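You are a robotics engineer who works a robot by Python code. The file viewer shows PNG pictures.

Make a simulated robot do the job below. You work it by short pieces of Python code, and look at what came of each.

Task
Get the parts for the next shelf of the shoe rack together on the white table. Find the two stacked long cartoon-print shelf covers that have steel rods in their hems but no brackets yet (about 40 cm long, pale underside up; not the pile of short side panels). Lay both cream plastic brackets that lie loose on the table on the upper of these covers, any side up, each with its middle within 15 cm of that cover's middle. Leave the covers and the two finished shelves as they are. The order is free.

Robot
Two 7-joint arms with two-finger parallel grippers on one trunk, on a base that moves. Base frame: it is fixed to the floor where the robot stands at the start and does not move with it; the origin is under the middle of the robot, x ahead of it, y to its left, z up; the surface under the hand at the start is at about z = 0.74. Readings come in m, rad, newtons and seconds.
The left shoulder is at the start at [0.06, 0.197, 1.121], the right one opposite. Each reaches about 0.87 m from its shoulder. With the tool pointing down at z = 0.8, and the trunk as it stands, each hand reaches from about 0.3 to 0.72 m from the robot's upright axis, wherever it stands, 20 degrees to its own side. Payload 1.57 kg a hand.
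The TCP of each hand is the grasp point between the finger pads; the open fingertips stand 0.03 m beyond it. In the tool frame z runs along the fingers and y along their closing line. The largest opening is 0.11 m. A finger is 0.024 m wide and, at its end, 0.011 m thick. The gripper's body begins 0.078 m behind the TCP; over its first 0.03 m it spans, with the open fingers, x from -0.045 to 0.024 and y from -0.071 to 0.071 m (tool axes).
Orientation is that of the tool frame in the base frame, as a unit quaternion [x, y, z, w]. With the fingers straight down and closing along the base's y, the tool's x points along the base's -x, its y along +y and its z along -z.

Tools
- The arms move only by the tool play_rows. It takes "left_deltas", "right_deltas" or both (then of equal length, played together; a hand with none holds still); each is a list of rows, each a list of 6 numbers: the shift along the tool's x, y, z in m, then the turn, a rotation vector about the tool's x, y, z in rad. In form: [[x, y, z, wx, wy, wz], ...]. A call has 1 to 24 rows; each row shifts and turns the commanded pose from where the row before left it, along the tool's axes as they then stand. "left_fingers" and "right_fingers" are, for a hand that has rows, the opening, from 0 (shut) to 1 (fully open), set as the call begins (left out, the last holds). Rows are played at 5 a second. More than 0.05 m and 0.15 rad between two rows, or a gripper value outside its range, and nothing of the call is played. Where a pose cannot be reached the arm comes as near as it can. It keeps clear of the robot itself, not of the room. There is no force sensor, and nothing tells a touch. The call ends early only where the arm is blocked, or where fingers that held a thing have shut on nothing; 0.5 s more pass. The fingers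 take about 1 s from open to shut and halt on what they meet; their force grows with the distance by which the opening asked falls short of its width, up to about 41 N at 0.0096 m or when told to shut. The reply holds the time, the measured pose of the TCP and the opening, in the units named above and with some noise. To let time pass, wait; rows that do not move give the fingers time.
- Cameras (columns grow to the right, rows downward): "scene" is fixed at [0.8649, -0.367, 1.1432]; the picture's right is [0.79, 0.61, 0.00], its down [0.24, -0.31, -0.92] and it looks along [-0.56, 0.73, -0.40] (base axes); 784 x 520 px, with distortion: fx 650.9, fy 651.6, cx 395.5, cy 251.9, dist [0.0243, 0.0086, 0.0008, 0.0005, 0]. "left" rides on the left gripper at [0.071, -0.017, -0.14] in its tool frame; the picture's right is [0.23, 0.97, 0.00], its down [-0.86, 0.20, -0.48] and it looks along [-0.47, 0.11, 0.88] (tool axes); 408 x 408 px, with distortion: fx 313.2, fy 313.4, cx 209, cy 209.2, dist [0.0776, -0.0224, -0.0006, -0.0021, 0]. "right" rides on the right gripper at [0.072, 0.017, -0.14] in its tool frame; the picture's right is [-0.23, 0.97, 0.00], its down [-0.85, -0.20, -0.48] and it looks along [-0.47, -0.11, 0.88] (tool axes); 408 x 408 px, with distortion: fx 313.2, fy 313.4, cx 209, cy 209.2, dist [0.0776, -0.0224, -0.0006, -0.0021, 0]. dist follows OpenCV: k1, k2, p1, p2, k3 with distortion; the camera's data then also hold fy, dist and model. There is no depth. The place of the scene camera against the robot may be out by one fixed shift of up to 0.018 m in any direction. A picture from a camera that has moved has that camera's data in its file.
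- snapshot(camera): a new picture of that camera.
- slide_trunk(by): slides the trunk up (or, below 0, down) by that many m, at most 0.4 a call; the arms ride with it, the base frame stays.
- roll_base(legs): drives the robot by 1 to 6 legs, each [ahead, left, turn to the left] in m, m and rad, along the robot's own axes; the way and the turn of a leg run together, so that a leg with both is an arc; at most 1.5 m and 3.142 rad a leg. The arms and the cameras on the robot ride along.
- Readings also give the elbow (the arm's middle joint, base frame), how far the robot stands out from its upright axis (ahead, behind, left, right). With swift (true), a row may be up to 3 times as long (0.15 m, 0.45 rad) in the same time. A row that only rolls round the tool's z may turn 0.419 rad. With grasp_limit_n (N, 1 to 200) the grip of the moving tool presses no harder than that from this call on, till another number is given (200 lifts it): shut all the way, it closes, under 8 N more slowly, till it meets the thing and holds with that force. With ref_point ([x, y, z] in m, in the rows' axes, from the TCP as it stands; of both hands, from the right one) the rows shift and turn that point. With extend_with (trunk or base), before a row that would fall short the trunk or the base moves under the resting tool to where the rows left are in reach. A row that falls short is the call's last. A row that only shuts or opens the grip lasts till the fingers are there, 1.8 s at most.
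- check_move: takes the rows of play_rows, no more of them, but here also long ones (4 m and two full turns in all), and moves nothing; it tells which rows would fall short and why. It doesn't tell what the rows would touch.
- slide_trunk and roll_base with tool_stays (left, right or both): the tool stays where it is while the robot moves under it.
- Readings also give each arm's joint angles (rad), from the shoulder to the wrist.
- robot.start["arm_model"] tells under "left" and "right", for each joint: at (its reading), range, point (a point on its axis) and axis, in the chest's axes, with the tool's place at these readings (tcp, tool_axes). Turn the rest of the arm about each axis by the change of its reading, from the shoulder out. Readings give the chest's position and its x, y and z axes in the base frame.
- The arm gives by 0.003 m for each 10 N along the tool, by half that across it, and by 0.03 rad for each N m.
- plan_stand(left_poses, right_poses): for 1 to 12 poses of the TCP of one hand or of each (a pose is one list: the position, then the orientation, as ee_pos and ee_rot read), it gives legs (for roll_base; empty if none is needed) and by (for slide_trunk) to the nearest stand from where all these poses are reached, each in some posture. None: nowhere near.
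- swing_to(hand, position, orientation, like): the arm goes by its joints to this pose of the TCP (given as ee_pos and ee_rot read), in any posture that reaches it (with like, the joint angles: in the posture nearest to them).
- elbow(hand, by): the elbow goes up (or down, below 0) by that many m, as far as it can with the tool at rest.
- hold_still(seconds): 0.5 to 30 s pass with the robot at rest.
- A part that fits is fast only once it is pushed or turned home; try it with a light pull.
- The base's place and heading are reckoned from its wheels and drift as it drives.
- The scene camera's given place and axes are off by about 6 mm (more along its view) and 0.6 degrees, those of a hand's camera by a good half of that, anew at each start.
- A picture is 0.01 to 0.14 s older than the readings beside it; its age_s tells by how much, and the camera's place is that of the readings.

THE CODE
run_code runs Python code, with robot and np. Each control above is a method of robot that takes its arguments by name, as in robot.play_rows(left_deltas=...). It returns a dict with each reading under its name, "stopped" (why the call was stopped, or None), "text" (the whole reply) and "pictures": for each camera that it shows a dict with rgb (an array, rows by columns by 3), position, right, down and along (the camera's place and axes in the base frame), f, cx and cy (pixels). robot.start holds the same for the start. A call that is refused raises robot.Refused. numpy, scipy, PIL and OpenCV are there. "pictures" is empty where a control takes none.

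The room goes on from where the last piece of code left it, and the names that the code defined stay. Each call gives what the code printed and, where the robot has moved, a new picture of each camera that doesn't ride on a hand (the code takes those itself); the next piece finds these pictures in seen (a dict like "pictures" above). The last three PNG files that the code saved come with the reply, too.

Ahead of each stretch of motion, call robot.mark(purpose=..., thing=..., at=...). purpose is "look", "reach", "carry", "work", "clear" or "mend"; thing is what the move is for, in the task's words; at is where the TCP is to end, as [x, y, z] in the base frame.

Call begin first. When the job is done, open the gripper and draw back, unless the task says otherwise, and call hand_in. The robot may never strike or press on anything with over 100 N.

Request:
begin()

```text
The code runs in /workdir/runs/start0.
t: 0.0
left_ee_pos: [0.3775, 0.3991, 1.0254]
left_ee_rot: [0.0, 1.0, -0.001, 0.0]
left_opening: 0.11
left_joint angles: [0.536, 0.211, -0.033, 1.967, 0.009, 0.962, -0.572]
left_elbow: [0.1449, 0.2484, 1.4183]
right_ee_pos: [0.3758, 0.0629, 0.9942]
right_ee_rot: [-0.001, 1.0, -0.001, -0.001]
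right_opening: 0.11
right_joint angles: [-0.471, 0.363, 0.26, 1.878, -0.117, 0.913, 0.787]
right_elbow: [0.1829, -0.1273, 1.3973]
trunk travel left (down, up): [-0.616, 0.374]
robot x, y, heading: [0.0013, -0.0017, 0.008]
stands out: [0.432, 0.29, 0.47, 0.286]
chest position: [0.0018, 0.0013, 1.1215]
chest axes: [[1.0, 0.0, -0.0017], [0.0, 1.0, -0.0015], [0.0017, 0.0015, 1.0]]
at 0 s; pictures: scene
```

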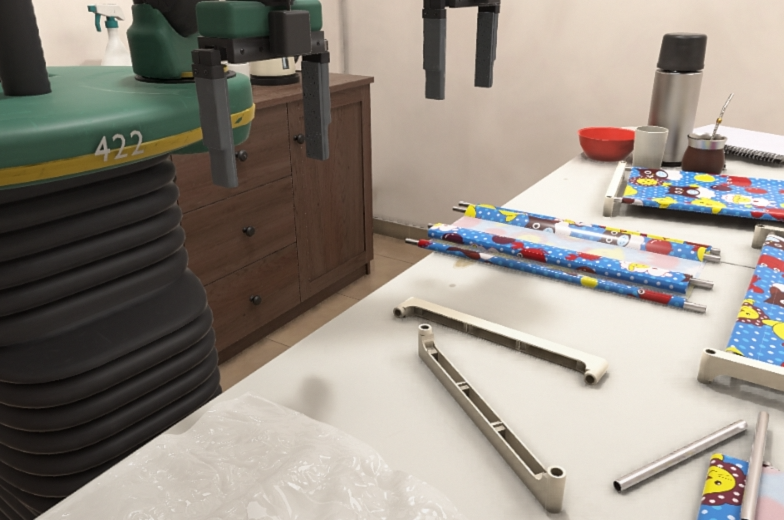

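```python
from PIL import Image
import cv2
print(robot.start.keys())
P={}
for c in ['scene','left','right']:
    r=robot.snapshot(camera=c)
    p=r['pictures'][c]; P[c]=p
    print(c,{k:v for k,v in p.items() if k!='rgb'})
    im=Image.fromarray(p['rgb']); im=im.resize((im.width*2,im.height*2),Image.LANCZOS); im.save(f'{c}0.png')
print(robot.start['arm_model'])
```

```text
dict_keys(['stopped', 'text', 't', 'left_ee_pos', 'left_ee_rot', 'left_opening', 'left_joint angles', 'left_elbow', 'right_ee_pos', 'right_ee_rot', 'right_opening', 'right_joint angles', 'right_elbow', 'trunk travel left (down, up)', 'robot x, y, heading', 'stands out', 'chest position', 'chest axes', 'pictures', 'arm_model'])
scene {'position': array([ 0.8649, -0.367 ,  1.1432]), 'right': array([0.7899, 0.6133, 0.    ]), 'down': array([ 0.2427, -0.3126, -0.9183]), 'along': array([-0.5632,  0.7254, -0.3958]), 'f': 650.9, 'cx': 395.5, 'cy': 251.9, 'fy': 651.6, 'dist': array([0.0243, 0.0086, 0.0008, 0.0005, 0.    ]), 'model': 'radial', 'age_s': 0.101}
left {'position': array([0.3076, 0.3813, 1.1633]), 'right': array([-0.2261,  0.9741, -0.002 ]), 'down': array([0.8555, 0.1996, 0.4778]), 'along': array([ 0.4659,  0.1064, -0.8785]), 'f': 313.2, 'cx': 209.0, 'cy': 209.2, 'fy': 313.4, 'dist': array([ 0.0776, -0.0224, -0.0006, -0.0021,  0.    ]), 'model': 'radial', 'age_s': 0.085}
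right {'position': array([0.3059, 0.0794, 1.1346]), 'right': array([ 0.2264,  0.9741, -0.0011]), 'down': array([ 0.856 , -0.1983,  0.4775]), 'along': array([ 0.4649, -0.109 , -0.8786]), 'f': 313.2, 'cx': 209.0, 'cy': 209.2, 'fy': 313.4, 'dist': array([ 0.0776, -0.0224, -0.0006, -0.0021,  0.    ]), 'model': 'radial', 'age_s': 0.095}
{'left': {'at': [0.53547, 0.21188, -0.03351, 1.96751, 0.00855, 0.96133, -0.57317], 'range': [[-2.25147, 2.25147], [-0.31416, 2.70526], [-2.56563, 2.56563], [0.03491, 2.56563], [-2.86234, 2.86234], [-2.00713, 2.00713], [-3.00197, 3.00197]], 'point': [[0.0583, 0.1957, -0.0986], [0.0581, 0.1955, 0.0014], [0.0748, 0.2054, 0.0925], [0.143, 0.2471, 0.2978], [0.2285, 0.3019, 0.2706], [0.3737, 0.3957, 0.1507], [0.3739, 0.3959, 0.0807]], 'axis': [[-0.0017, -0.0015, 1.0], [-0.5103, 0.86, 0.0004], [-0.1792, -0.1058, -0.9781], [-0.5382, 0.8428, 0.0074], [-0.6904, -0.4458, 0.5698], [-0.5422, 0.8402, 0.0004], [-0.0025, -0.0021, 1.0]], 'slides': [False, False, False, False, False, False, False], 'tcp': [0.3744, 0.3962, -0.0923], 'tool_axes': [[-1.0, 0.0001, -0.0025], [0.0001, 1.0, 0.0021], [0.0025, 0.0021, -1.0]]}, 'right': {'at': [-0.47159, 0.3639, 0.26023, 1.87797, -0.11624, 0.91351, 0.78645], 'range': [[-2.25147, 2.25147], [-0.31416, 2.70526], [-2.56563, 2.56563], [0.03491, 2.56563], [-2.86234, 2.86234], [-2.00713, 2.00713], [-3.00197, 3.00197]], 'point': [[0.0583, -0.1987, -0.0992], [0.0581, -0.1989, 0.0008], [0.0875, -0.1839, 0.0879], [0.1805, -0.1264, 0.2792], [0.2541, -0.0585, 0.2469], [0.372, 0.0597, 0.1188], [0.3722, 0.0598, 0.0488]], 'axis': [[0.0017, 0.0015, -1.0], [-0.4543, 0.8908, 0.0006], [0.3155, 0.1603, 0.9353], [-0.6534, 0.7515, 0.0916], [0.5605, 0.5616, -0.6086], [-0.708, 0.7062, -0.0004], [0.0024, 0.0018, -1.0]], 'slides': [False, False, False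, False, False, False, False], 'tcp': [0.3726, 0.0601, -0.1242], 'tool_axes': [[-1.0, -0.0002, -0.0024], [-0.0002, 1.0, 0.0018], [0.0024, 0.0018, -1.0]]}}
at 0 s; pictures: scene0.png, left0.png, right0.png
```

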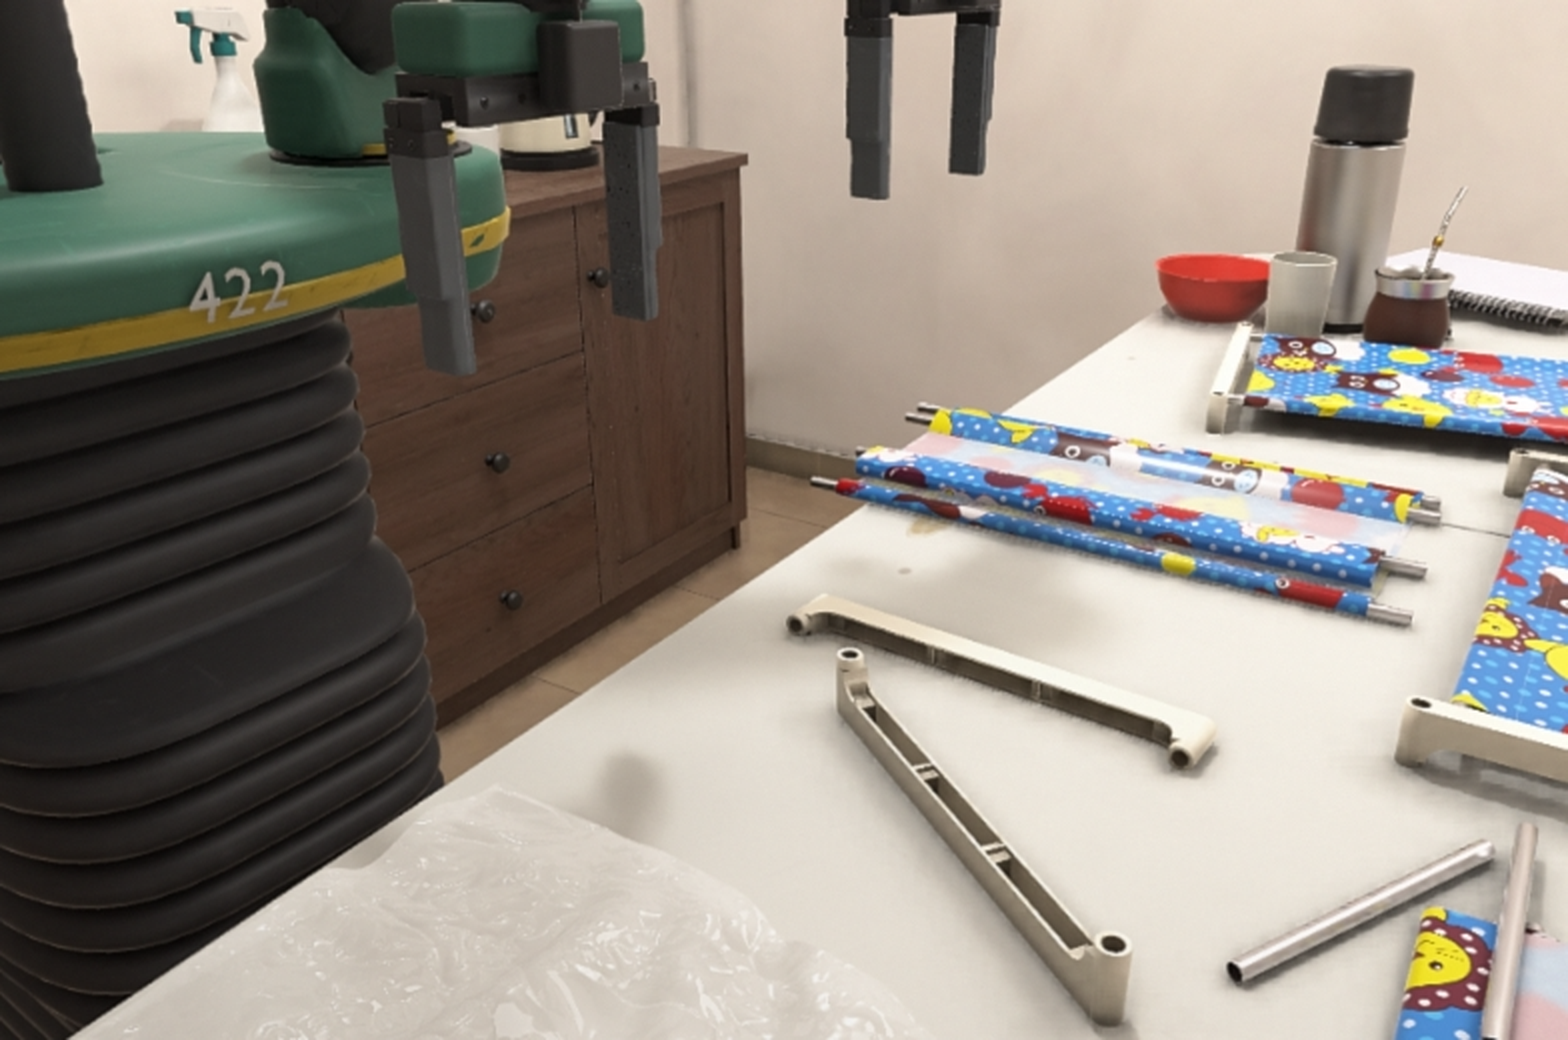

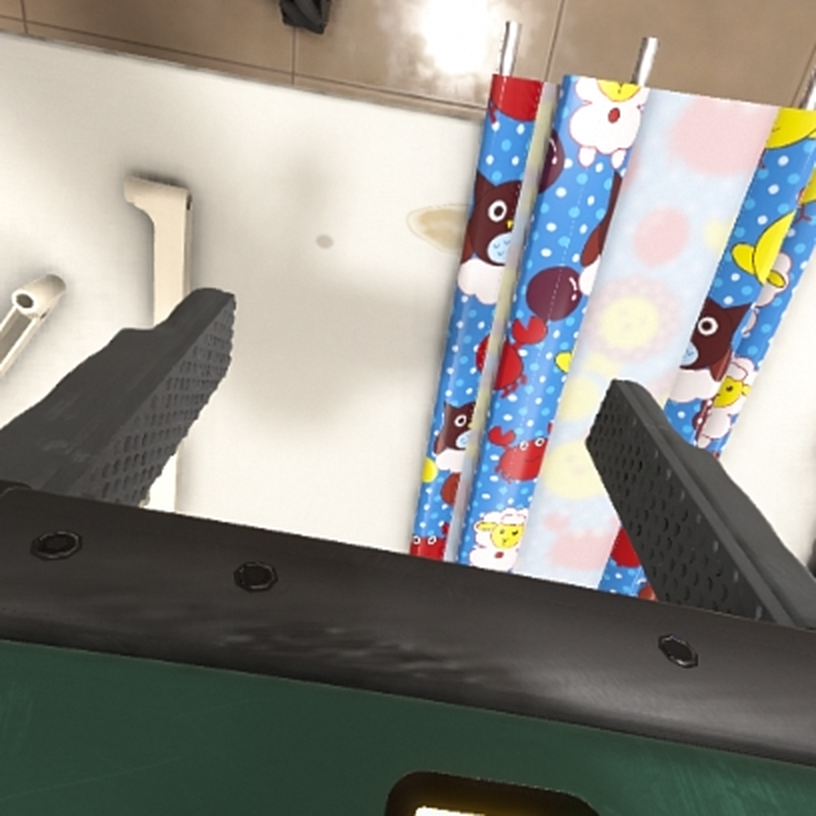

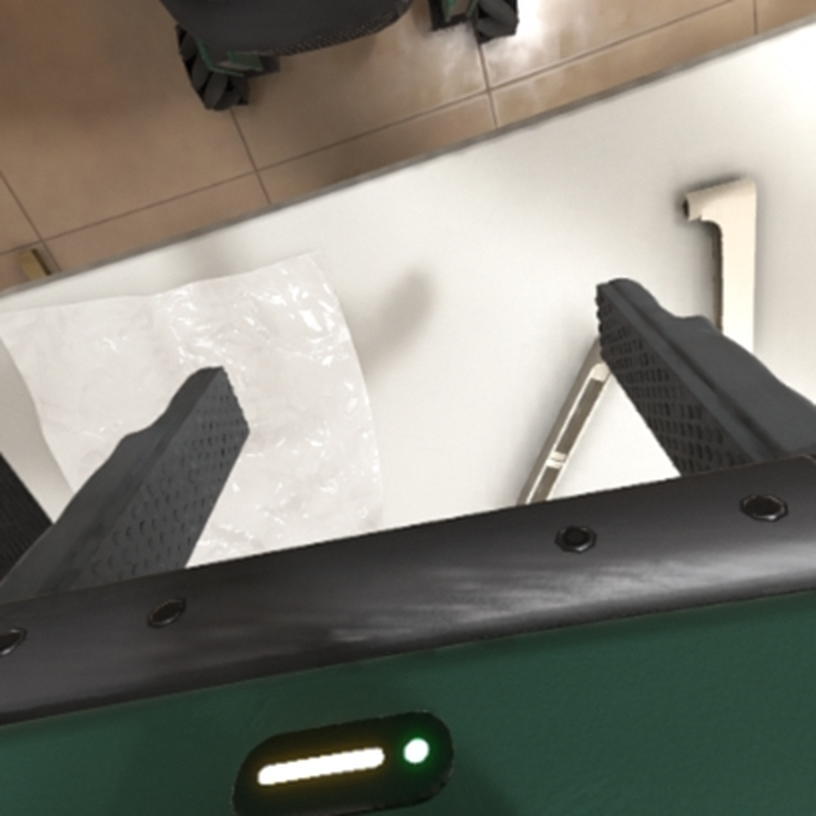

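```python
from scipy.spatial.transform import Rotation as Rot
def ray(p,u,v):
    K=np.array([[p['f'],0,p['cx']],[0,p['fy'],p['cy']],[0,0,1]])
    x,y=cv2.undistortPoints(np.array([[[u,v]]],float),K,np.array(p['dist']))[0,0]
    d=np.array(p['along'])+x*np.array(p['right'])+y*np.array(p['down'])
    return np.array(p['position']),d/np.linalg.norm(d)
def onz(p,u,v,z):
    o,d=ray(p,u,v); return o+d*(z-o[2])/d[2]
def proj(p,X):
    X=np.atleast_2d(X)-p['position']
    C=np.stack([X@p['right'],X@p['down'],X@p['along']],1)
    K=np.array([[p['f'],0,p['cx']],[0,p['fy'],p['cy']],[0,0,1]])
    return cv2.projectPoints(C,np.zeros(3),np.zeros(3),K,np.array(p['dist']))[0][:,0]
def tri(*obs):
    A=np.zeros((3,3));b=np.zeros(3);R=[]
    for p,u,v in obs:
        o,d=ray(p,u,v);M=np.eye(3)-np.outer(d,d);A+=M;b+=M@o;R.append((M,o))
    X=np.linalg.solve(A,b)
    return X,[round(float(np.linalg.norm(M@(X-o))),4) for M,o in R]
from PIL import ImageDraw
def crop(p,x0,y0,x1,y1,s,name,step=20,pts=None):
    im=Image.fromarray(p['rgb']).crop((x0,y0,x1,y1)).resize(((x1-x0)*s,(y1-y0)*s),Image.BICUBIC)
    d=ImageDraw.Draw(im)
    for x in range((x0//step+1)*step,x1,step):
        d.line([((x-x0+.5)*s,0),((x-x0+.5)*s,10)],fill='red'); d.text(((x-x0+.5)*s+2,10),str(x),fill='red')
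    for y in range((y0//step+1)*step,y1,step):
        d.line([(0,(y-y0+.5)*s),(10,(y-y0+.5)*s)],fill='red'); d.text((12,(y-y0+.5)*s-4),str(y),fill='red')
    for x in range((x0//step+1)*step,x1,step):
        for y in range((y0//step+1)*step,y1,step):
            X,Y=(x-x0+.5)*s,(y-y0+.5)*s
            d.ellipse([X-1,Y-1,X+1,Y+1],fill='red')
    if pts is not None:
        for u,v in pts:
            X,Y=(u-x0+.5)*s,(v-y0+.5)*s
            d.ellipse([X-4,Y-4,X+4,Y+4],outline='lime')
    im.save(name)
crop(P['scene'],380,280,630,520,5,'a.png')
crop(P['scene'],390,180,730,330,4,'b.png')
crop(P['left'],0,0,408,310,3,'c.png')
```

```text
at 0 s; pictures: a.png, b.png, c.png
```

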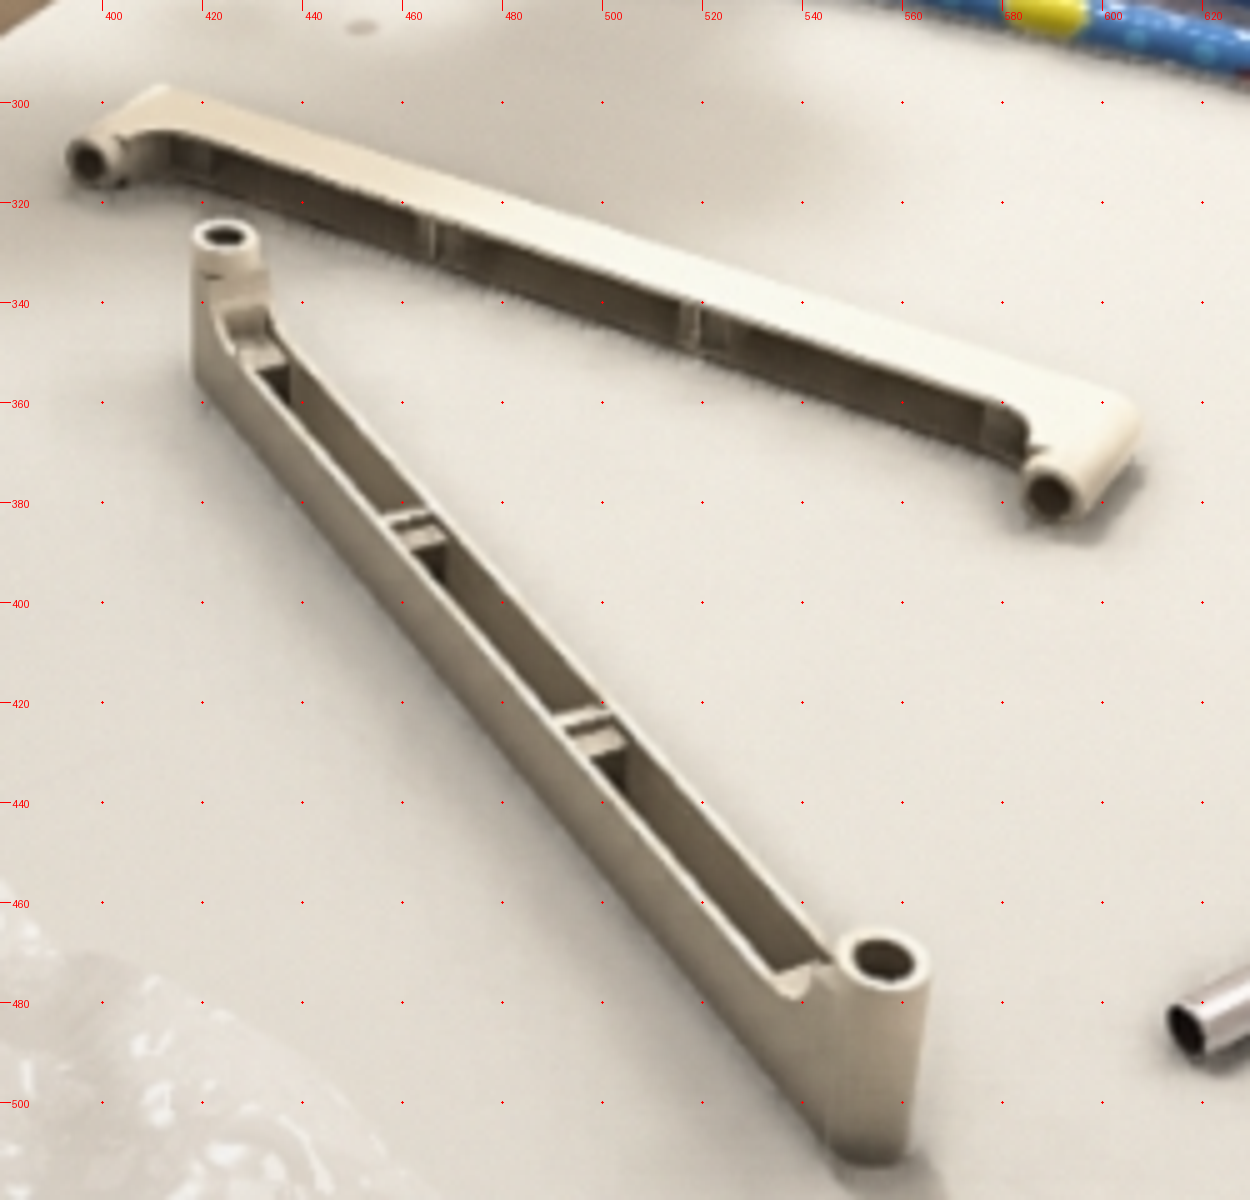

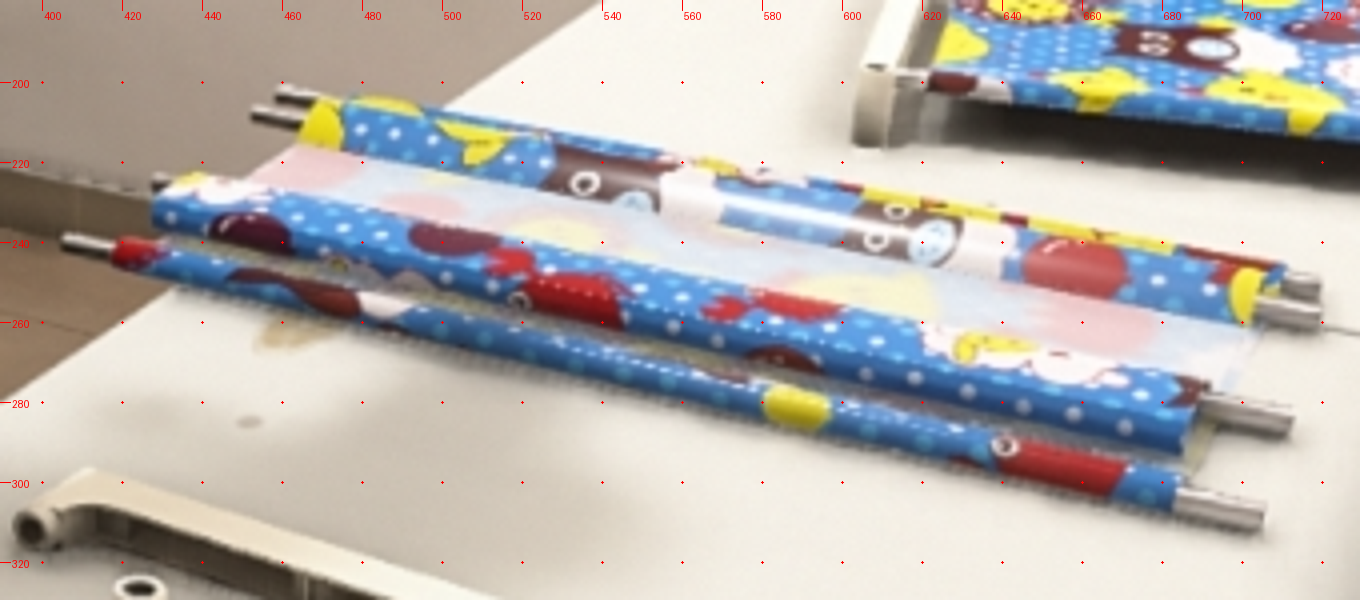

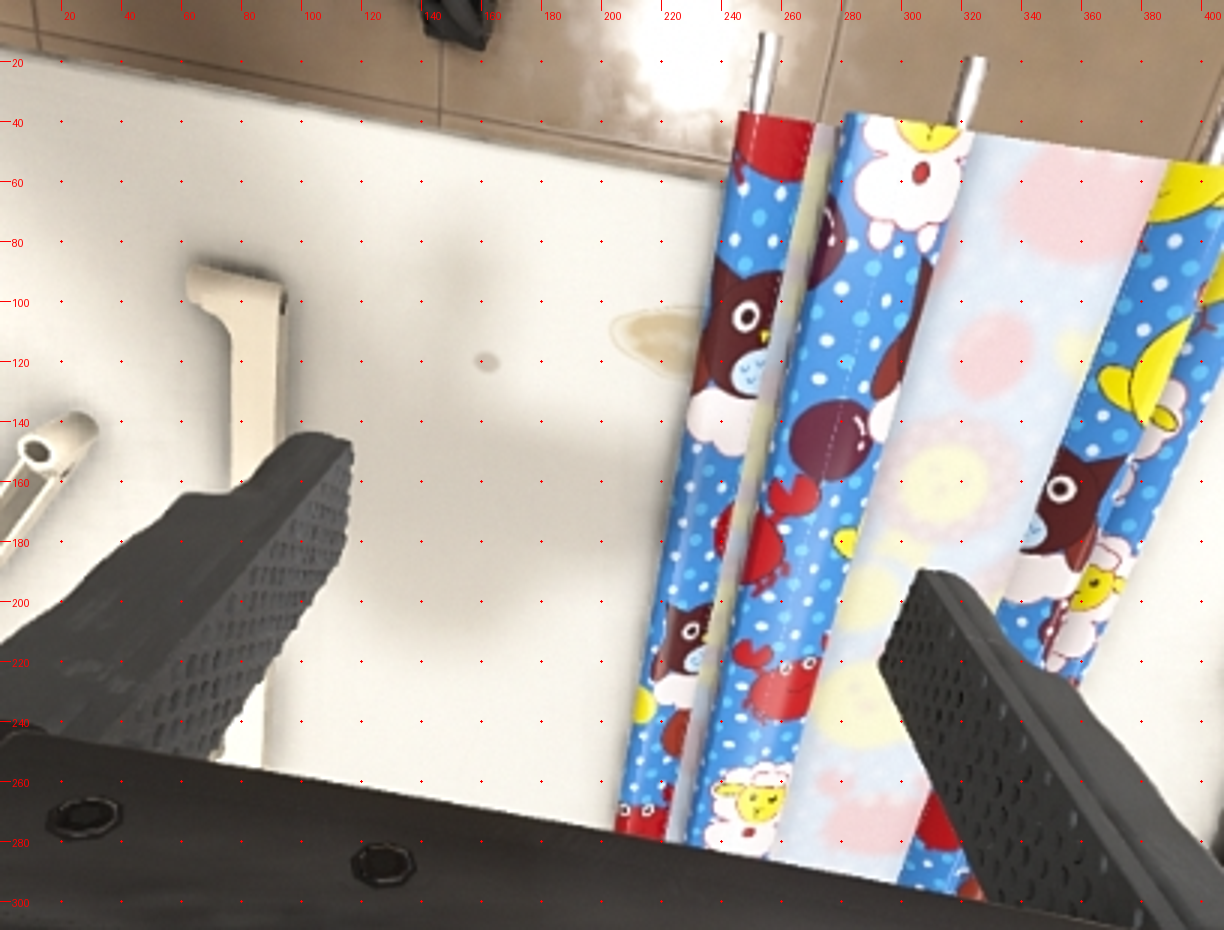

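```python
S,L,R=P['scene'],P['left'],P['right']
print('spot',tri((S,451.5,285),(L,161.7,120.3)))
print('B hole near',tri((S,424.3,326.6),(L,11.3,150.3)))
print('rod1 end',tri((S,405,239.5),(L,256,10.5)))
print('rod2 end',tri((S,427.5,225),(L,325,18.5)))
print('cover red corner',tri((S,417,241),(L,252,37)))
print('owl eye',tri((S,535.5,225),(L,352.7,162.3)))
print('A hole',tri((S,397.3,311.7),(R,342.5,104)), tri((L,62,94),(R,342.5,104)))
print('A corner',tri((L,94,95),(R,377,89)),tri((L,94,95),(R,377,89),(S,412,297)))
crop(R,230,60,408,280,6,'c.png')
for z in (0.74,):
    print('A holes',onz(S,397.3,311.7,z+.008),onz(S,589.3,378.5,z+.008))
    print('A top corner',onz(S,412,297,z+.015),onz(S,604,359,z+.015))
    print('A top inner edge',onz(S,415,306,z+.015),onz(S,580,360.5,z+.015))
    print('B holes',onz(S,424.3,326.6,z+.04),onz(S,556.3,471.3,z+.04))
    print('B base',onz(S,553,507,z))
    for n,uv in dict(r1a=(405,239.5),r1b=(705,309),r2a=(427.5,225),r2b=(712,285.5),r3a=(452,207.5),r3b=(719.5,259),r4a=(458,203),r4b=(719.5,250.5)).items():
        print(n,onz(S,*uv,z+.006),onz(S,*uv,z+.02))
```

```text
spot (array([0.4173164 , 0.34044515, 0.73286416]), [0.0005, 0.0005])
B hole near (array([0.49120418, 0.16702515, 0.76959744]), [0.0006, 0.0006])
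rod1 end (array([0.27165865, 0.4258157 , 0.73865449]), [0.002, 0.002])
rod2 end (array([0.26184193, 0.50415141, 0.73832042]), [0.0023, 0.0023])
cover red corner (array([0.29596284, 0.4278597 , 0.74161935]), [0.0032, 0.0032])
owl eye (array([0.41230728, 0.61052678, 0.74166323]), [0.0009, 0.0009])
A hole (array([0.41221531, 0.21879426, 0.73992397]), [0.0007, 0.0007]) (array([0.41189817, 0.21712396, 0.74310425]), [0.001, 0.001])
A corner (array([0.40399408, 0.25518324, 0.74324863]), [0.0005, 0.0005]) (array([0.40513983, 0.25631521, 0.74332014]), [0.0013, 0.0018, 0.003])
A holes [0.42136153 0.20798161 0.748     ] [0.67055814 0.21658183 0.748     ]
A top corner [0.42003178 0.24091095 0.755     ] [0.67190218 0.25142601 0.755     ]
A top inner edge [0.43772073 0.22336475 0.755     ] [0.65265036 0.23252589 0.755     ]
B holes [0.50208299 0.15257359 0.78      ] [0.71622381 0.03139028 0.78      ]
B base [0.71550522 0.03531171 0.74      ]
r1a [0.28085475 0.4102359  0.746     ] [0.30144043 0.38284088 0.76      ]
r1b [0.72366372 0.45807316 0.746     ] [0.72864184 0.42899204 0.76      ]
r2a [0.27181282 0.4858583  0.746     ] [0.2927172  0.45579784 0.76      ]
r2b [0.71289594 0.53531194 0.746     ] [0.71825359 0.5035084  0.76      ]
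r3a [0.25558275 0.58645977 0.746     ] [0.27705919 0.55285344 0.76      ]
r3b [0.6981637  0.63704764 0.746     ] [0.70404061 0.60165825 0.76      ]
r4a [0.25057211 0.61442802 0.746     ] [0.27222515 0.5798359  0.76      ]
r4b [0.68996193 0.67148241 0.746     ] [0.69612792 0.63487931 0.76      ]
at 0 s; pictures: c.png
```

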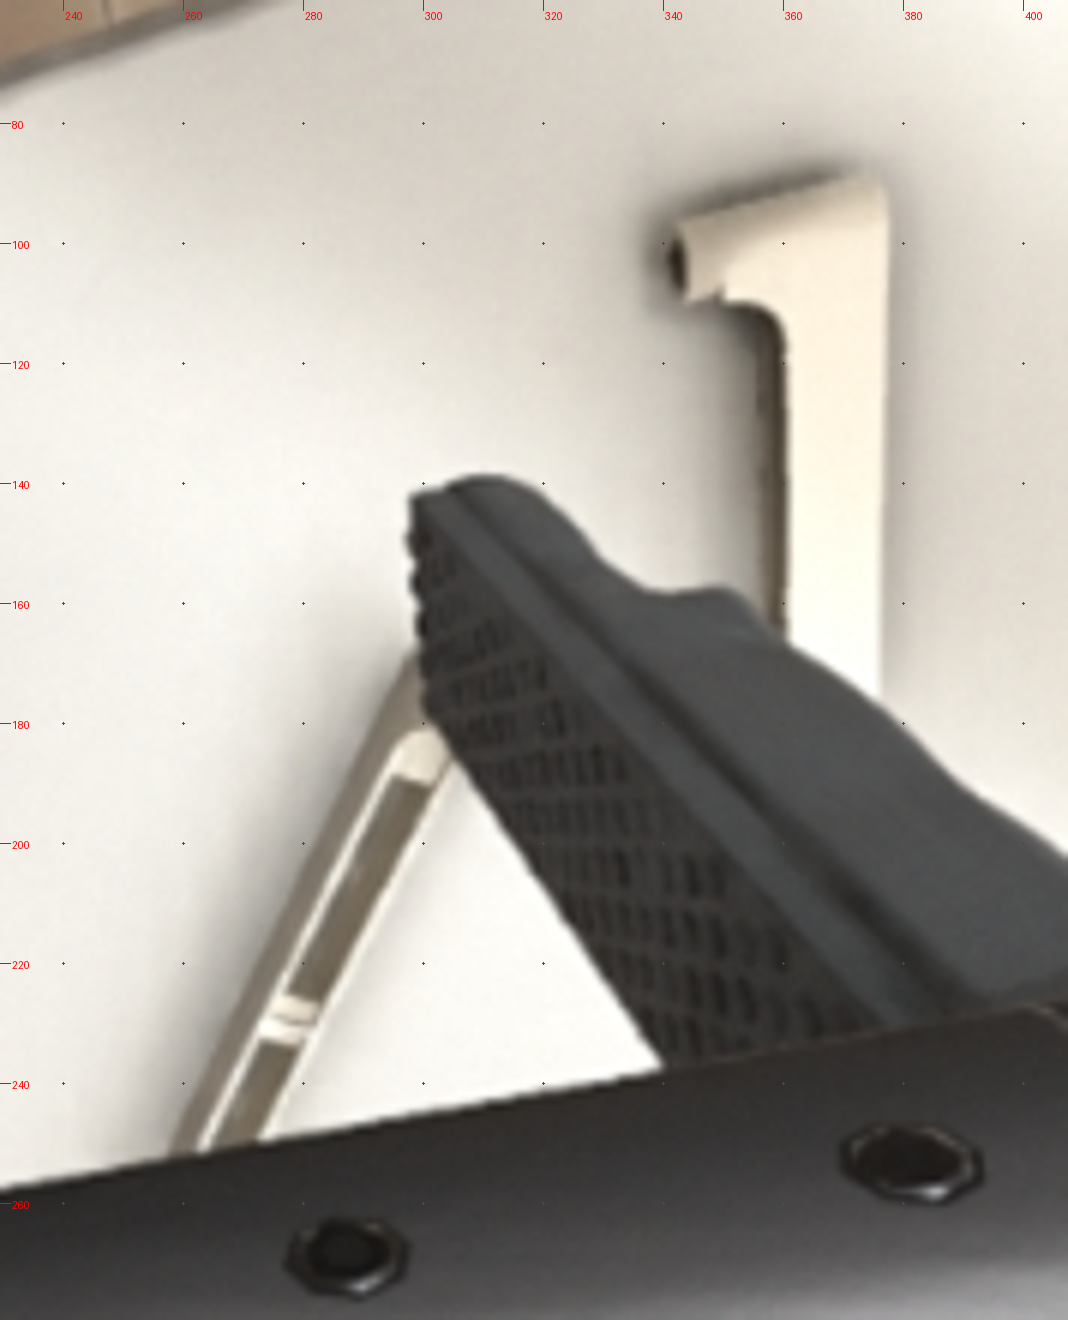

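```python
st=robot.start
def tipcorners(pos,q,op):
    Rm=Rot.from_quat(q).as_matrix(); out=[]
    for s in (-1,1):
        for dx in (-.012,.012):
            for dy in (0,.011):
                out.append(np.array(pos)+Rm@np.array([dx,s*(op/2+dy),.03]))
    return np.array(out)
tr=tipcorners(st['right_ee_pos'],st['right_ee_rot'],.11); tl=tipcorners(st['left_ee_pos'],st['left_ee_rot'],.11)
print(proj(S,tr));print(proj(S,tl))
crop(S,190,120,350,200,8,'a.png',10,proj(S,tr))
crop(S,400,50,520,120,10,'b.png',10,proj(S,tl))
crop(L,60,120,360,260,4,'c.png',20,proj(L,tl))
```

```text
[[238.90915278 178.66037422]
 [229.54171263 181.38354254]
 [222.42676837 174.10843764]
 [213.04126499 176.71227653]
 [320.51049054 154.89127989]
 [327.63529846 152.81205307]
 [304.38857963 151.31776099]
 [311.56231483 149.3187238 ]]
[[442.39658014  95.39283202]
 [437.57103796  96.57467263]
 [427.21192678  93.43328633]
 [422.32165082  94.57667054]
 [486.08945604  84.67502347]
 [490.04980946  83.70202829]
 [471.55245993  83.04819444]
 [475.57700894  82.10397215]]
at 0 s; pictures: a.png, b.png, c.png
```

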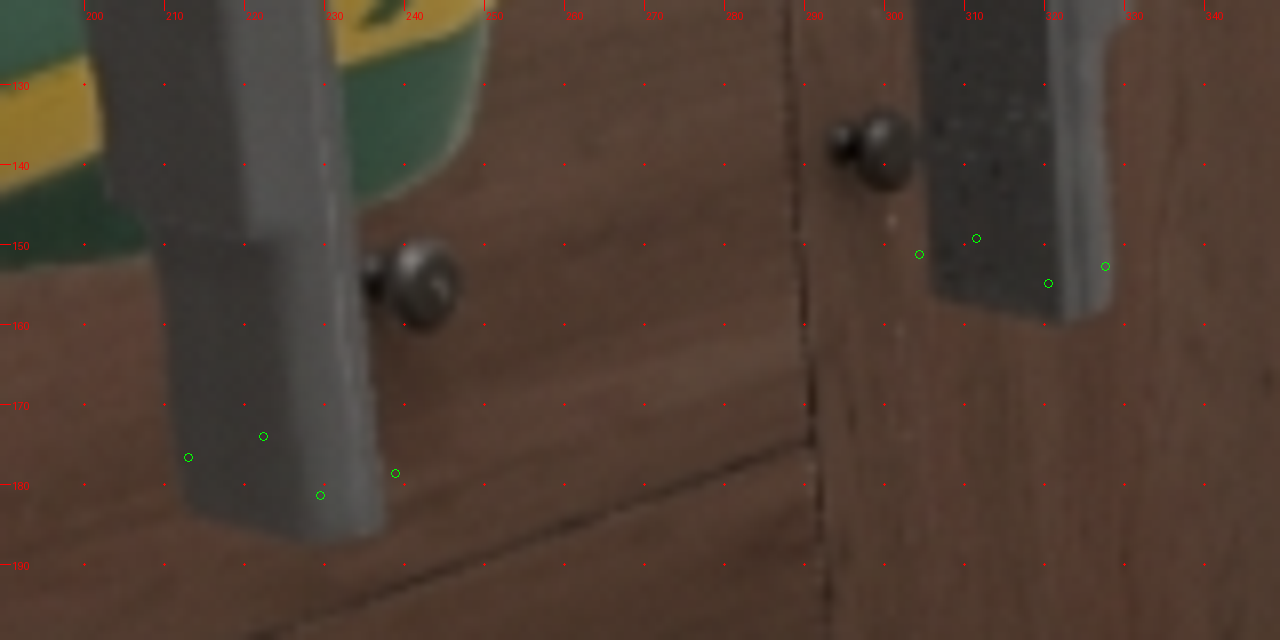

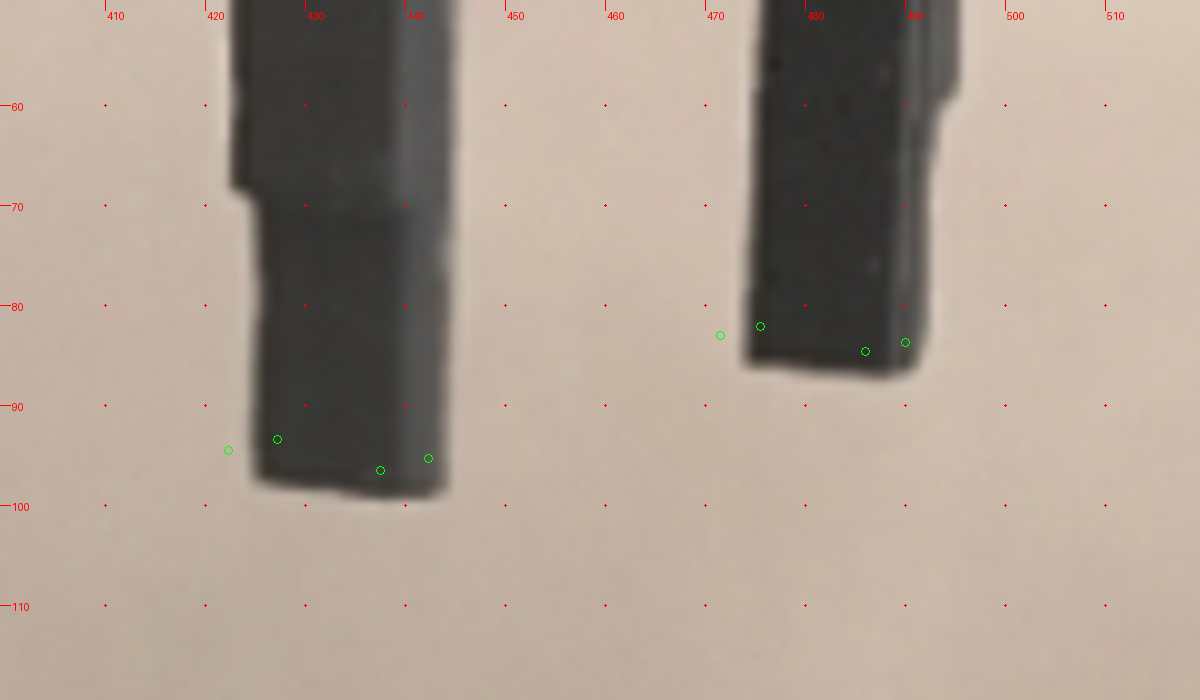

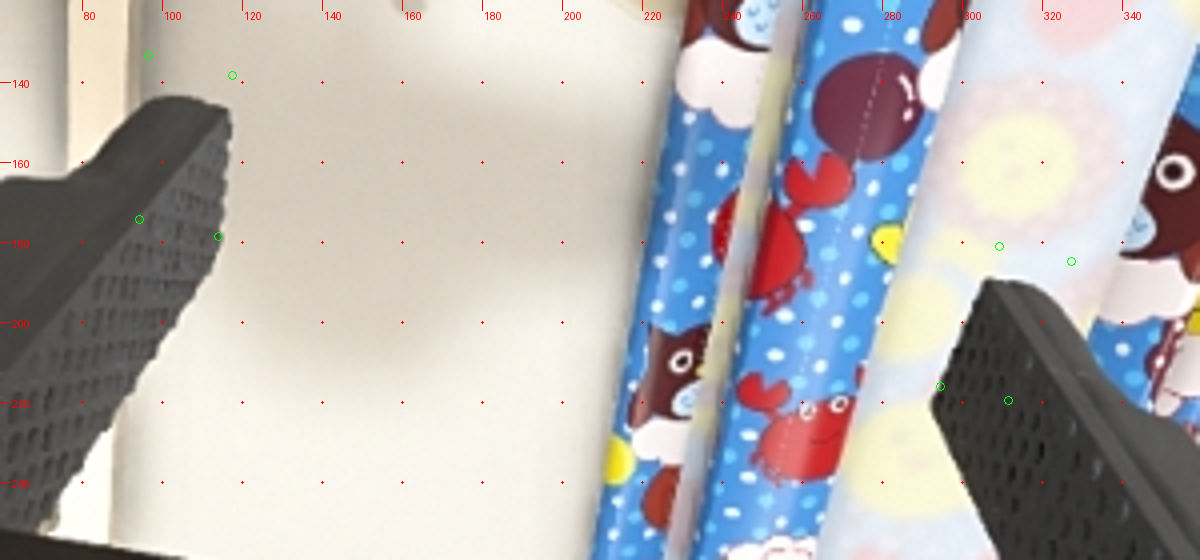

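```python
print(proj(R,tr))
crop(R,60,120,360,260,4,'a.png',20,proj(R,tr))
crop(S,400,190,560,270,9,'b.png',10)
crop(S,600,220,740,325,9,'c.png',10)
def Rdown(yaw):  # fingers down, turned by yaw about the base's z
    return Rot.from_euler('z',yaw)*Rot.from_quat([0,1,0,0])
def rows_from(p0,R0,poses):
    rows=[];p=np.array(p0,float);Rr=R0
    for q,Rq in poses:
        rows.append(list(Rr.inv().apply(np.array(q)-p))+list((Rr.inv()*Rq).as_rotvec()))
        p=np.array(q,float);Rr=Rq
    return [[float(v) for v in r] for r in rows]
p0=np.array(st['left_ee_pos']);R0=Rot.from_quat(st['left_ee_rot'])
d=np.radians
way=[([.54,.243,.86],Rdown(d(2))),([.54,.243,.773],Rdown(d(2))),([.54,.243,.86],Rdown(d(2))),([.485,.57,.86],Rdown(d(6.5))),([.485,.57,.78],Rdown(d(6.5))),([.485,.57,.86],Rdown(d(6.5))),
([.607,.095,.86],Rdown(d(-29.5))),([.607,.095,.775],Rdown(d(-29.5))),([.607,.095,.86],Rdown(d(-29.5))),([.485,.53,.86],Rdown(d(6.5))),([.485,.53,.78],Rdown(d(6.5)))]
print(robot.check_move(left_deltas=rows_from(p0,R0,way))['text'])
```

```text
[[126.846971   214.04165896]
 [109.92150346 217.57095624]
 [112.19273948 179.15413695]
 [ 94.23338049 183.03749601]
 [305.354544   176.37131573]
 [324.79651356 172.22018674]
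 [301.82036374 136.51179662]
 [322.56377399 131.66991591]]
every row is in reach
at 0 s; pictures: scene, a.png, b.png, c.png
```

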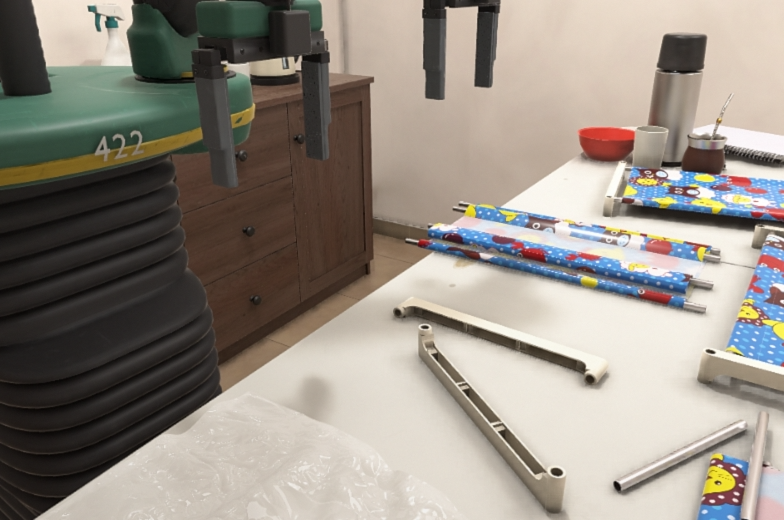

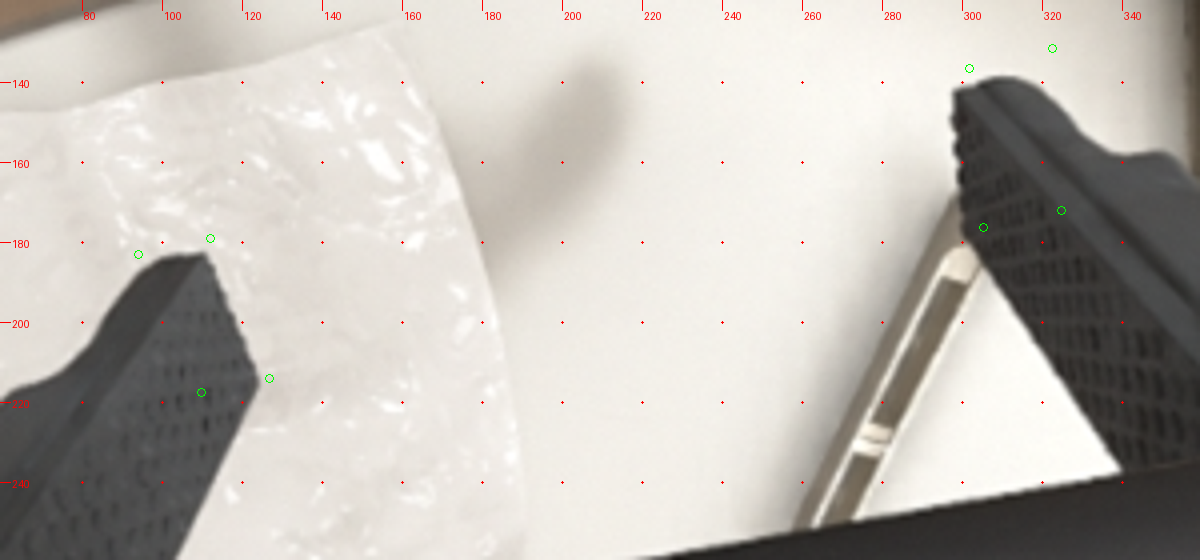

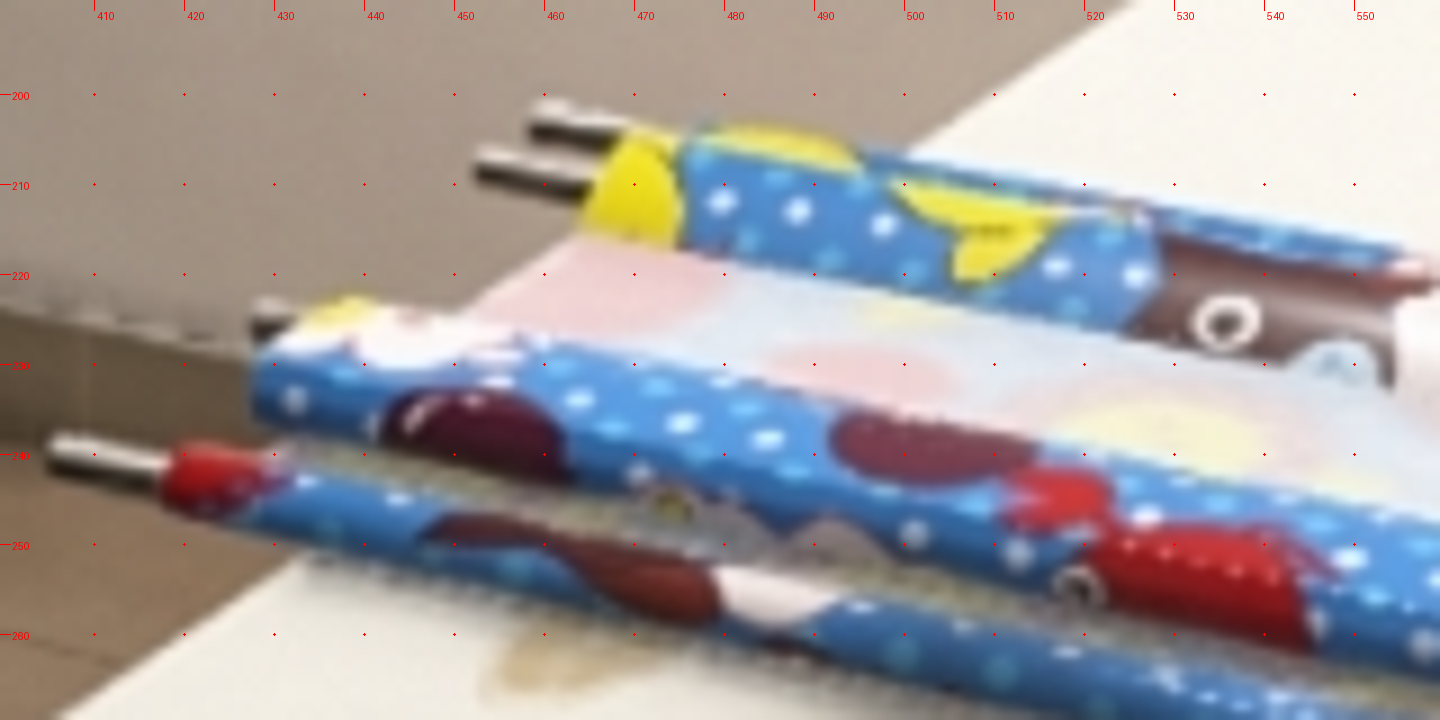

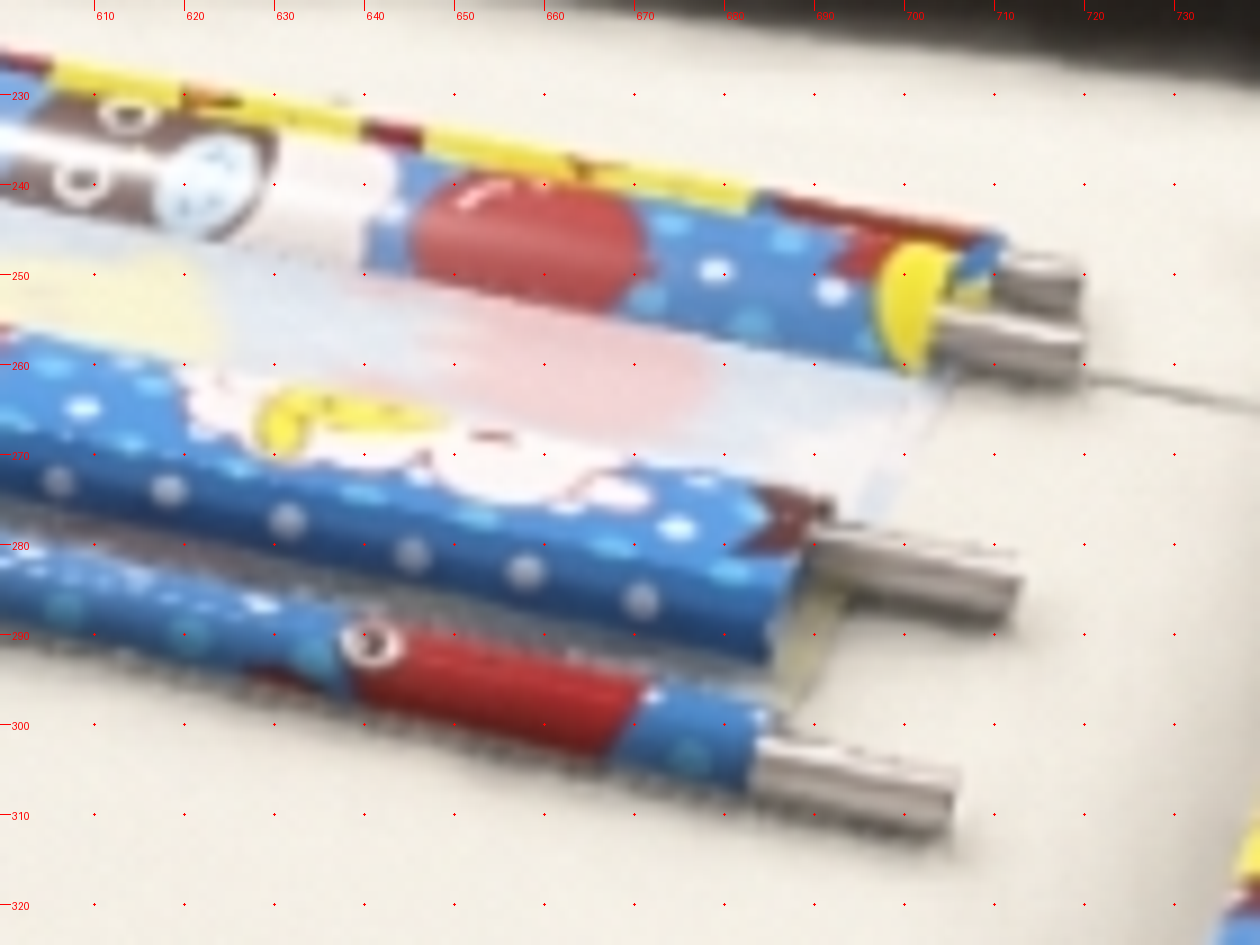

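```python
from scipy.optimize import least_squares
def adj(p,c):
    B=np.stack([p['right'],p['down'],p['along']],1)
    q=dict(p); q['position']=p['position']+B@c[:3]
    B2=B@Rot.from_rotvec(c[3:]).as_matrix()
    q['right'],q['down'],q['along']=B2.T
    return q
V={'S':(S,0),'L':(L,1),'R':(R,2)}
known=[('S',tr[0:4].mean(0),(225.3,183.7),1),('S',tr[4:8].mean(0),(317.2,156.8),1),('S',tl[0:4].mean(0),(434.5,97.9),.7),('S',tl[4:8].mean(0),(482.7,86.0),.7),
 ('L',tl[[0,2]].mean(0),(115.4,163.5),1.5),('L',tl[[4,6]].mean(0),(299,204.7),1.5),('R',tr[[0,2]].mean(0),(117.5,199),1.5),('R',tr[[4,6]].mean(0),(299,159.7),1.5)]
feat={'spot':[('S',451.5,285),('L',161.7,120.3)],
'Bhole':[('S',424.3,326.6),('L',11.3,150.3)],
'rod1':[('S',405,239.7),('L',256,10.5)],
'rod2':[('S',427.5,224.7),('L',325,18.5)],
'owl':[('S',535.7,225.3),('L',352.7,162.3)],
'Ahole':[('S',397.3,311.7),('R',342.5,103),('L',62,94)],
'sun':[('S',528.5,238.5),('L',314,162)],
}
def ba(verbose=True):
    names=list(feat)
    X0=[tri(*[(V[k][0],u,v) for k,u,v in feat[n]])[0] for n in names]
    sig=np.array([[.009]*3+[.007]*3,[.003]*3+[.005]*3,[.003]*3+[.005]*3])
    def f(x):
        C=x[:18].reshape(3,6);X=x[18:].reshape(-1,3)
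        W={k:adj(p,C[i]) for k,(p,i) in V.items()}
        r=[(C/sig).ravel()]
        for k,Xk,uv,s in known: r.append((proj(W[k],Xk)[0]-uv)/s)
        for n,Xn in zip(names,X):
            for k,u,v in feat[n]: r.append((proj(W[k],Xn)[0]-(u,v))/.9)
        return np.concatenate(r)
    s=least_squares(f,np.r_[np.zeros(18),np.ravel(X0)],x_scale=.01)
    C=s.x[:18].reshape(3,6);X=dict(zip(names,s.x[18:].reshape(-1,3)))
    sd=np.sqrt(np.diag(np.linalg.inv(s.jac.T@s.jac)))[18:].reshape(-1,3)
    if verbose:
        print('cost',s.cost,'max',abs(s.fun).max());print(C.round(4))
        for n,e in zip(names,sd): print(n,X[n].round(4),e.round(4))
    return C,X,{k:adj(p,C[i]) for k,(p,i) in V.items()}
np.set_printoptions(suppress=True,precision=4)
C,X,W=ba()
z=X['spot'][2];S2,L2=W['S'],W['L']
print('A holes',onz(S2,397.3,311.7,z+.007),onz(S2,589.3,378.5,z+.007))
print('A top back',onz(S2,412,297,z+.014),onz(S2,600,357.5,z+.014))
print('A top inner edge',onz(S2,415,306,z+.014),onz(S2,580,360.5,z+.014))
zb=X['Bhole'][2]
print('B holes',onz(S2,424.3,326.6,zb),onz(S2,556.3,471.3,zb))
for n,uv in dict(r1a=(405,239.5),r1b=(705,309),r2a=(427.5,225),r2b=(712,285.5),r3a=(452,207.5),r3b=(719.5,259),r4a=(458,203),r4b=(719.5,251.5)).items():
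    print(n,onz(S2,*uv,z+.006))
for uv in [(323,44),(283,180),(257,285),(388,53),(340,178),(300,293),(281,37),(229,280)]:
    print(uv,onz(L2,*uv,z+.003),onz(L2,*uv,z+.012))
```

```text
cost 5.228345606722514 max 1.218531627441064
[[-0.0049 -0.0061  0.011   0.0004  0.0032  0.0025]
 [ 0.0004 -0.0021 -0.002   0.0033  0.0029 -0.0041]
 [ 0.0016 -0.0011 -0.0016 -0.001   0.0019  0.0016]]
spot [0.4123 0.3414 0.7385] [0.0014 0.0015 0.0019]
Bhole [0.4854 0.1701 0.7749] [0.0015 0.0016 0.0016]
rod1 [0.2689 0.4256 0.7445] [0.0014 0.0016 0.0025]
rod2 [0.2591 0.503  0.7449] [0.0016 0.002  0.0028]
owl [0.4072 0.61   0.7453] [0.0016 0.0026 0.0025]
Ahole [0.4086 0.219  0.7474] [0.0012 0.0012 0.0017]
sun [0.4198 0.5602 0.7404] [0.0015 0.0023 0.0024]
A holes [0.4071 0.2224 0.7455] [0.659  0.2296 0.7455]
A top back [0.4058 0.2557 0.7525] [0.6559 0.2651 0.7525]
A top inner edge [0.4236 0.2379 0.7525] [0.641  0.2459 0.7525]
B holes [0.4856 0.1702 0.7749] [0.7032 0.0458 0.7749]
r1a [0.2673 0.4254 0.7445]
r1b [0.714  0.4708 0.7445]
r2a [0.2585 0.5016 0.7445]
r2b [0.7035 0.5486 0.7445]
r3a [0.2426 0.603  0.7445]
r3b [0.689  0.651  0.7445]
r4a [0.2377 0.6312 0.7445]
r4b [0.6819 0.6815 0.7445]
(323, 44) [0.2825 0.5125 0.7415] [0.283  0.5097 0.7505]
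(283, 180) [0.455  0.5268 0.7415] [0.4518 0.5237 0.7505]
(257, 285) [0.654  0.55   0.7415] [0.6466 0.5464 0.7505]
(388, 53) [0.2751 0.5903 0.7415] [0.2757 0.5858 0.7505]
(340, 178) [0.4336 0.6049 0.7415] [0.4308 0.6001 0.7505]
(300, 293) [0.6534 0.629  0.7415] [0.6459 0.6237 0.7505]
(281, 37) [0.2865 0.4624 0.7415] [0.2869 0.4606 0.7505]
(229, 280) [0.6547 0.4994 0.7415] [0.6473 0.4969 0.7505]
at 0 s; pictures: none, as the robot has not moved
```

```python
from scipy.special import comb
from scipy.spatial.transform import Slerp
cmd={'p':p0.copy(),'R':R0}
def bez(ctrl,n=400):
    ctrl=np.array(ctrl,float);k=len(ctrl)-1;t=np.linspace(0,1,n)[:,None]
    return sum(comb(k,i)*t**i*(1-t)**(k-i)*ctrl[i] for i in range(k+1))
def plan(ctrl,R1,n,rot=(0,1)):
    c=bez([cmd['p']]+list(ctrl));s=np.r_[0,np.cumsum(np.linalg.norm(np.diff(c,axis=0),axis=1))];s/=s[-1]
    t=np.arange(1,n+1)/n;u=3*t**2-2*t**3
    pts=np.stack([np.interp(u,s,c[:,i]) for i in range(3)],1)
    w=np.clip((u-rot[0])/(rot[1]-rot[0]),0,1)
    sl=Slerp([0,1],Rot.concatenate([cmd['R'],R1]))
    return [(q,sl(float(a))) for q,a in zip(pts,w)]
def go(poses,**kw):
    rows=rows_from(cmd['p'],cmd['R'],poses)
    a=np.array(rows);assert np.linalg.norm(a[:,:3],axis=1).max()<.05 and np.linalg.norm(a[:,3:],axis=1).max()<.15
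    r=robot.play_rows(left_deltas=rows,**kw)
    cmd['p'],cmd['R']=np.array(poses[-1][0]),poses[-1][1]
    print('stopped',r['stopped'],'t',r['t'],'pos',r['left_ee_pos'],'aim',cmd['p'],'rot err',(Rot.from_quat(r['left_ee_rot'])*cmd['R'].inv()).as_rotvec(),'open',r['left_opening'],'chest',r['chest position'],'right',r['right_ee_pos'])
    return r
robot.mark(purpose='reach',thing='cream plastic bracket lying on its side',at=[.533,.251,.773])
r=go(plan([[.46,.32,.99],[.533,.251,.92],[.533,.251,.84]],Rdown(d(2)),11),left_fingers=.45)
print(r['pictures'].keys())
r1=robot.snapshot(camera='left');L1=r1['pictures']['left'];S1=robot.snapshot(camera='scene')['pictures']['scene']
print(r1['left_ee_pos'],r1['left_ee_rot'])
L1a=adj(L1,C[1])
crop(L1,0,0,408,310,3,'a.png',20,proj(L1a,[[.4058,.2557,.7525],[.6559,.2651,.7525],[.4236,.2379,.7525],[.641,.2459,.7525],[.533,.2605,.7525],[.533,.242,.7525],X['Bhole']]))
```

```text
stopped None t 3.5 pos [0.5328, 0.2504, 0.8405] aim [0.533 0.251 0.84 ] rot err [-0.     -0.     -0.0049] open 0.0494 chest [0.0034, 0.0011, 1.1206] right [0.3756, 0.0631, 0.9944]
dict_keys([])
Traceback (most recent call last):
  File "code7", line 26, in <module>
    print(r1['left_ee_pos'],r1['left_ee_rot'])
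          ~~^^^^^^^^^^^^^^^
KeyError: 'left_ee_pos'
at 3 s; pictures: scene
```

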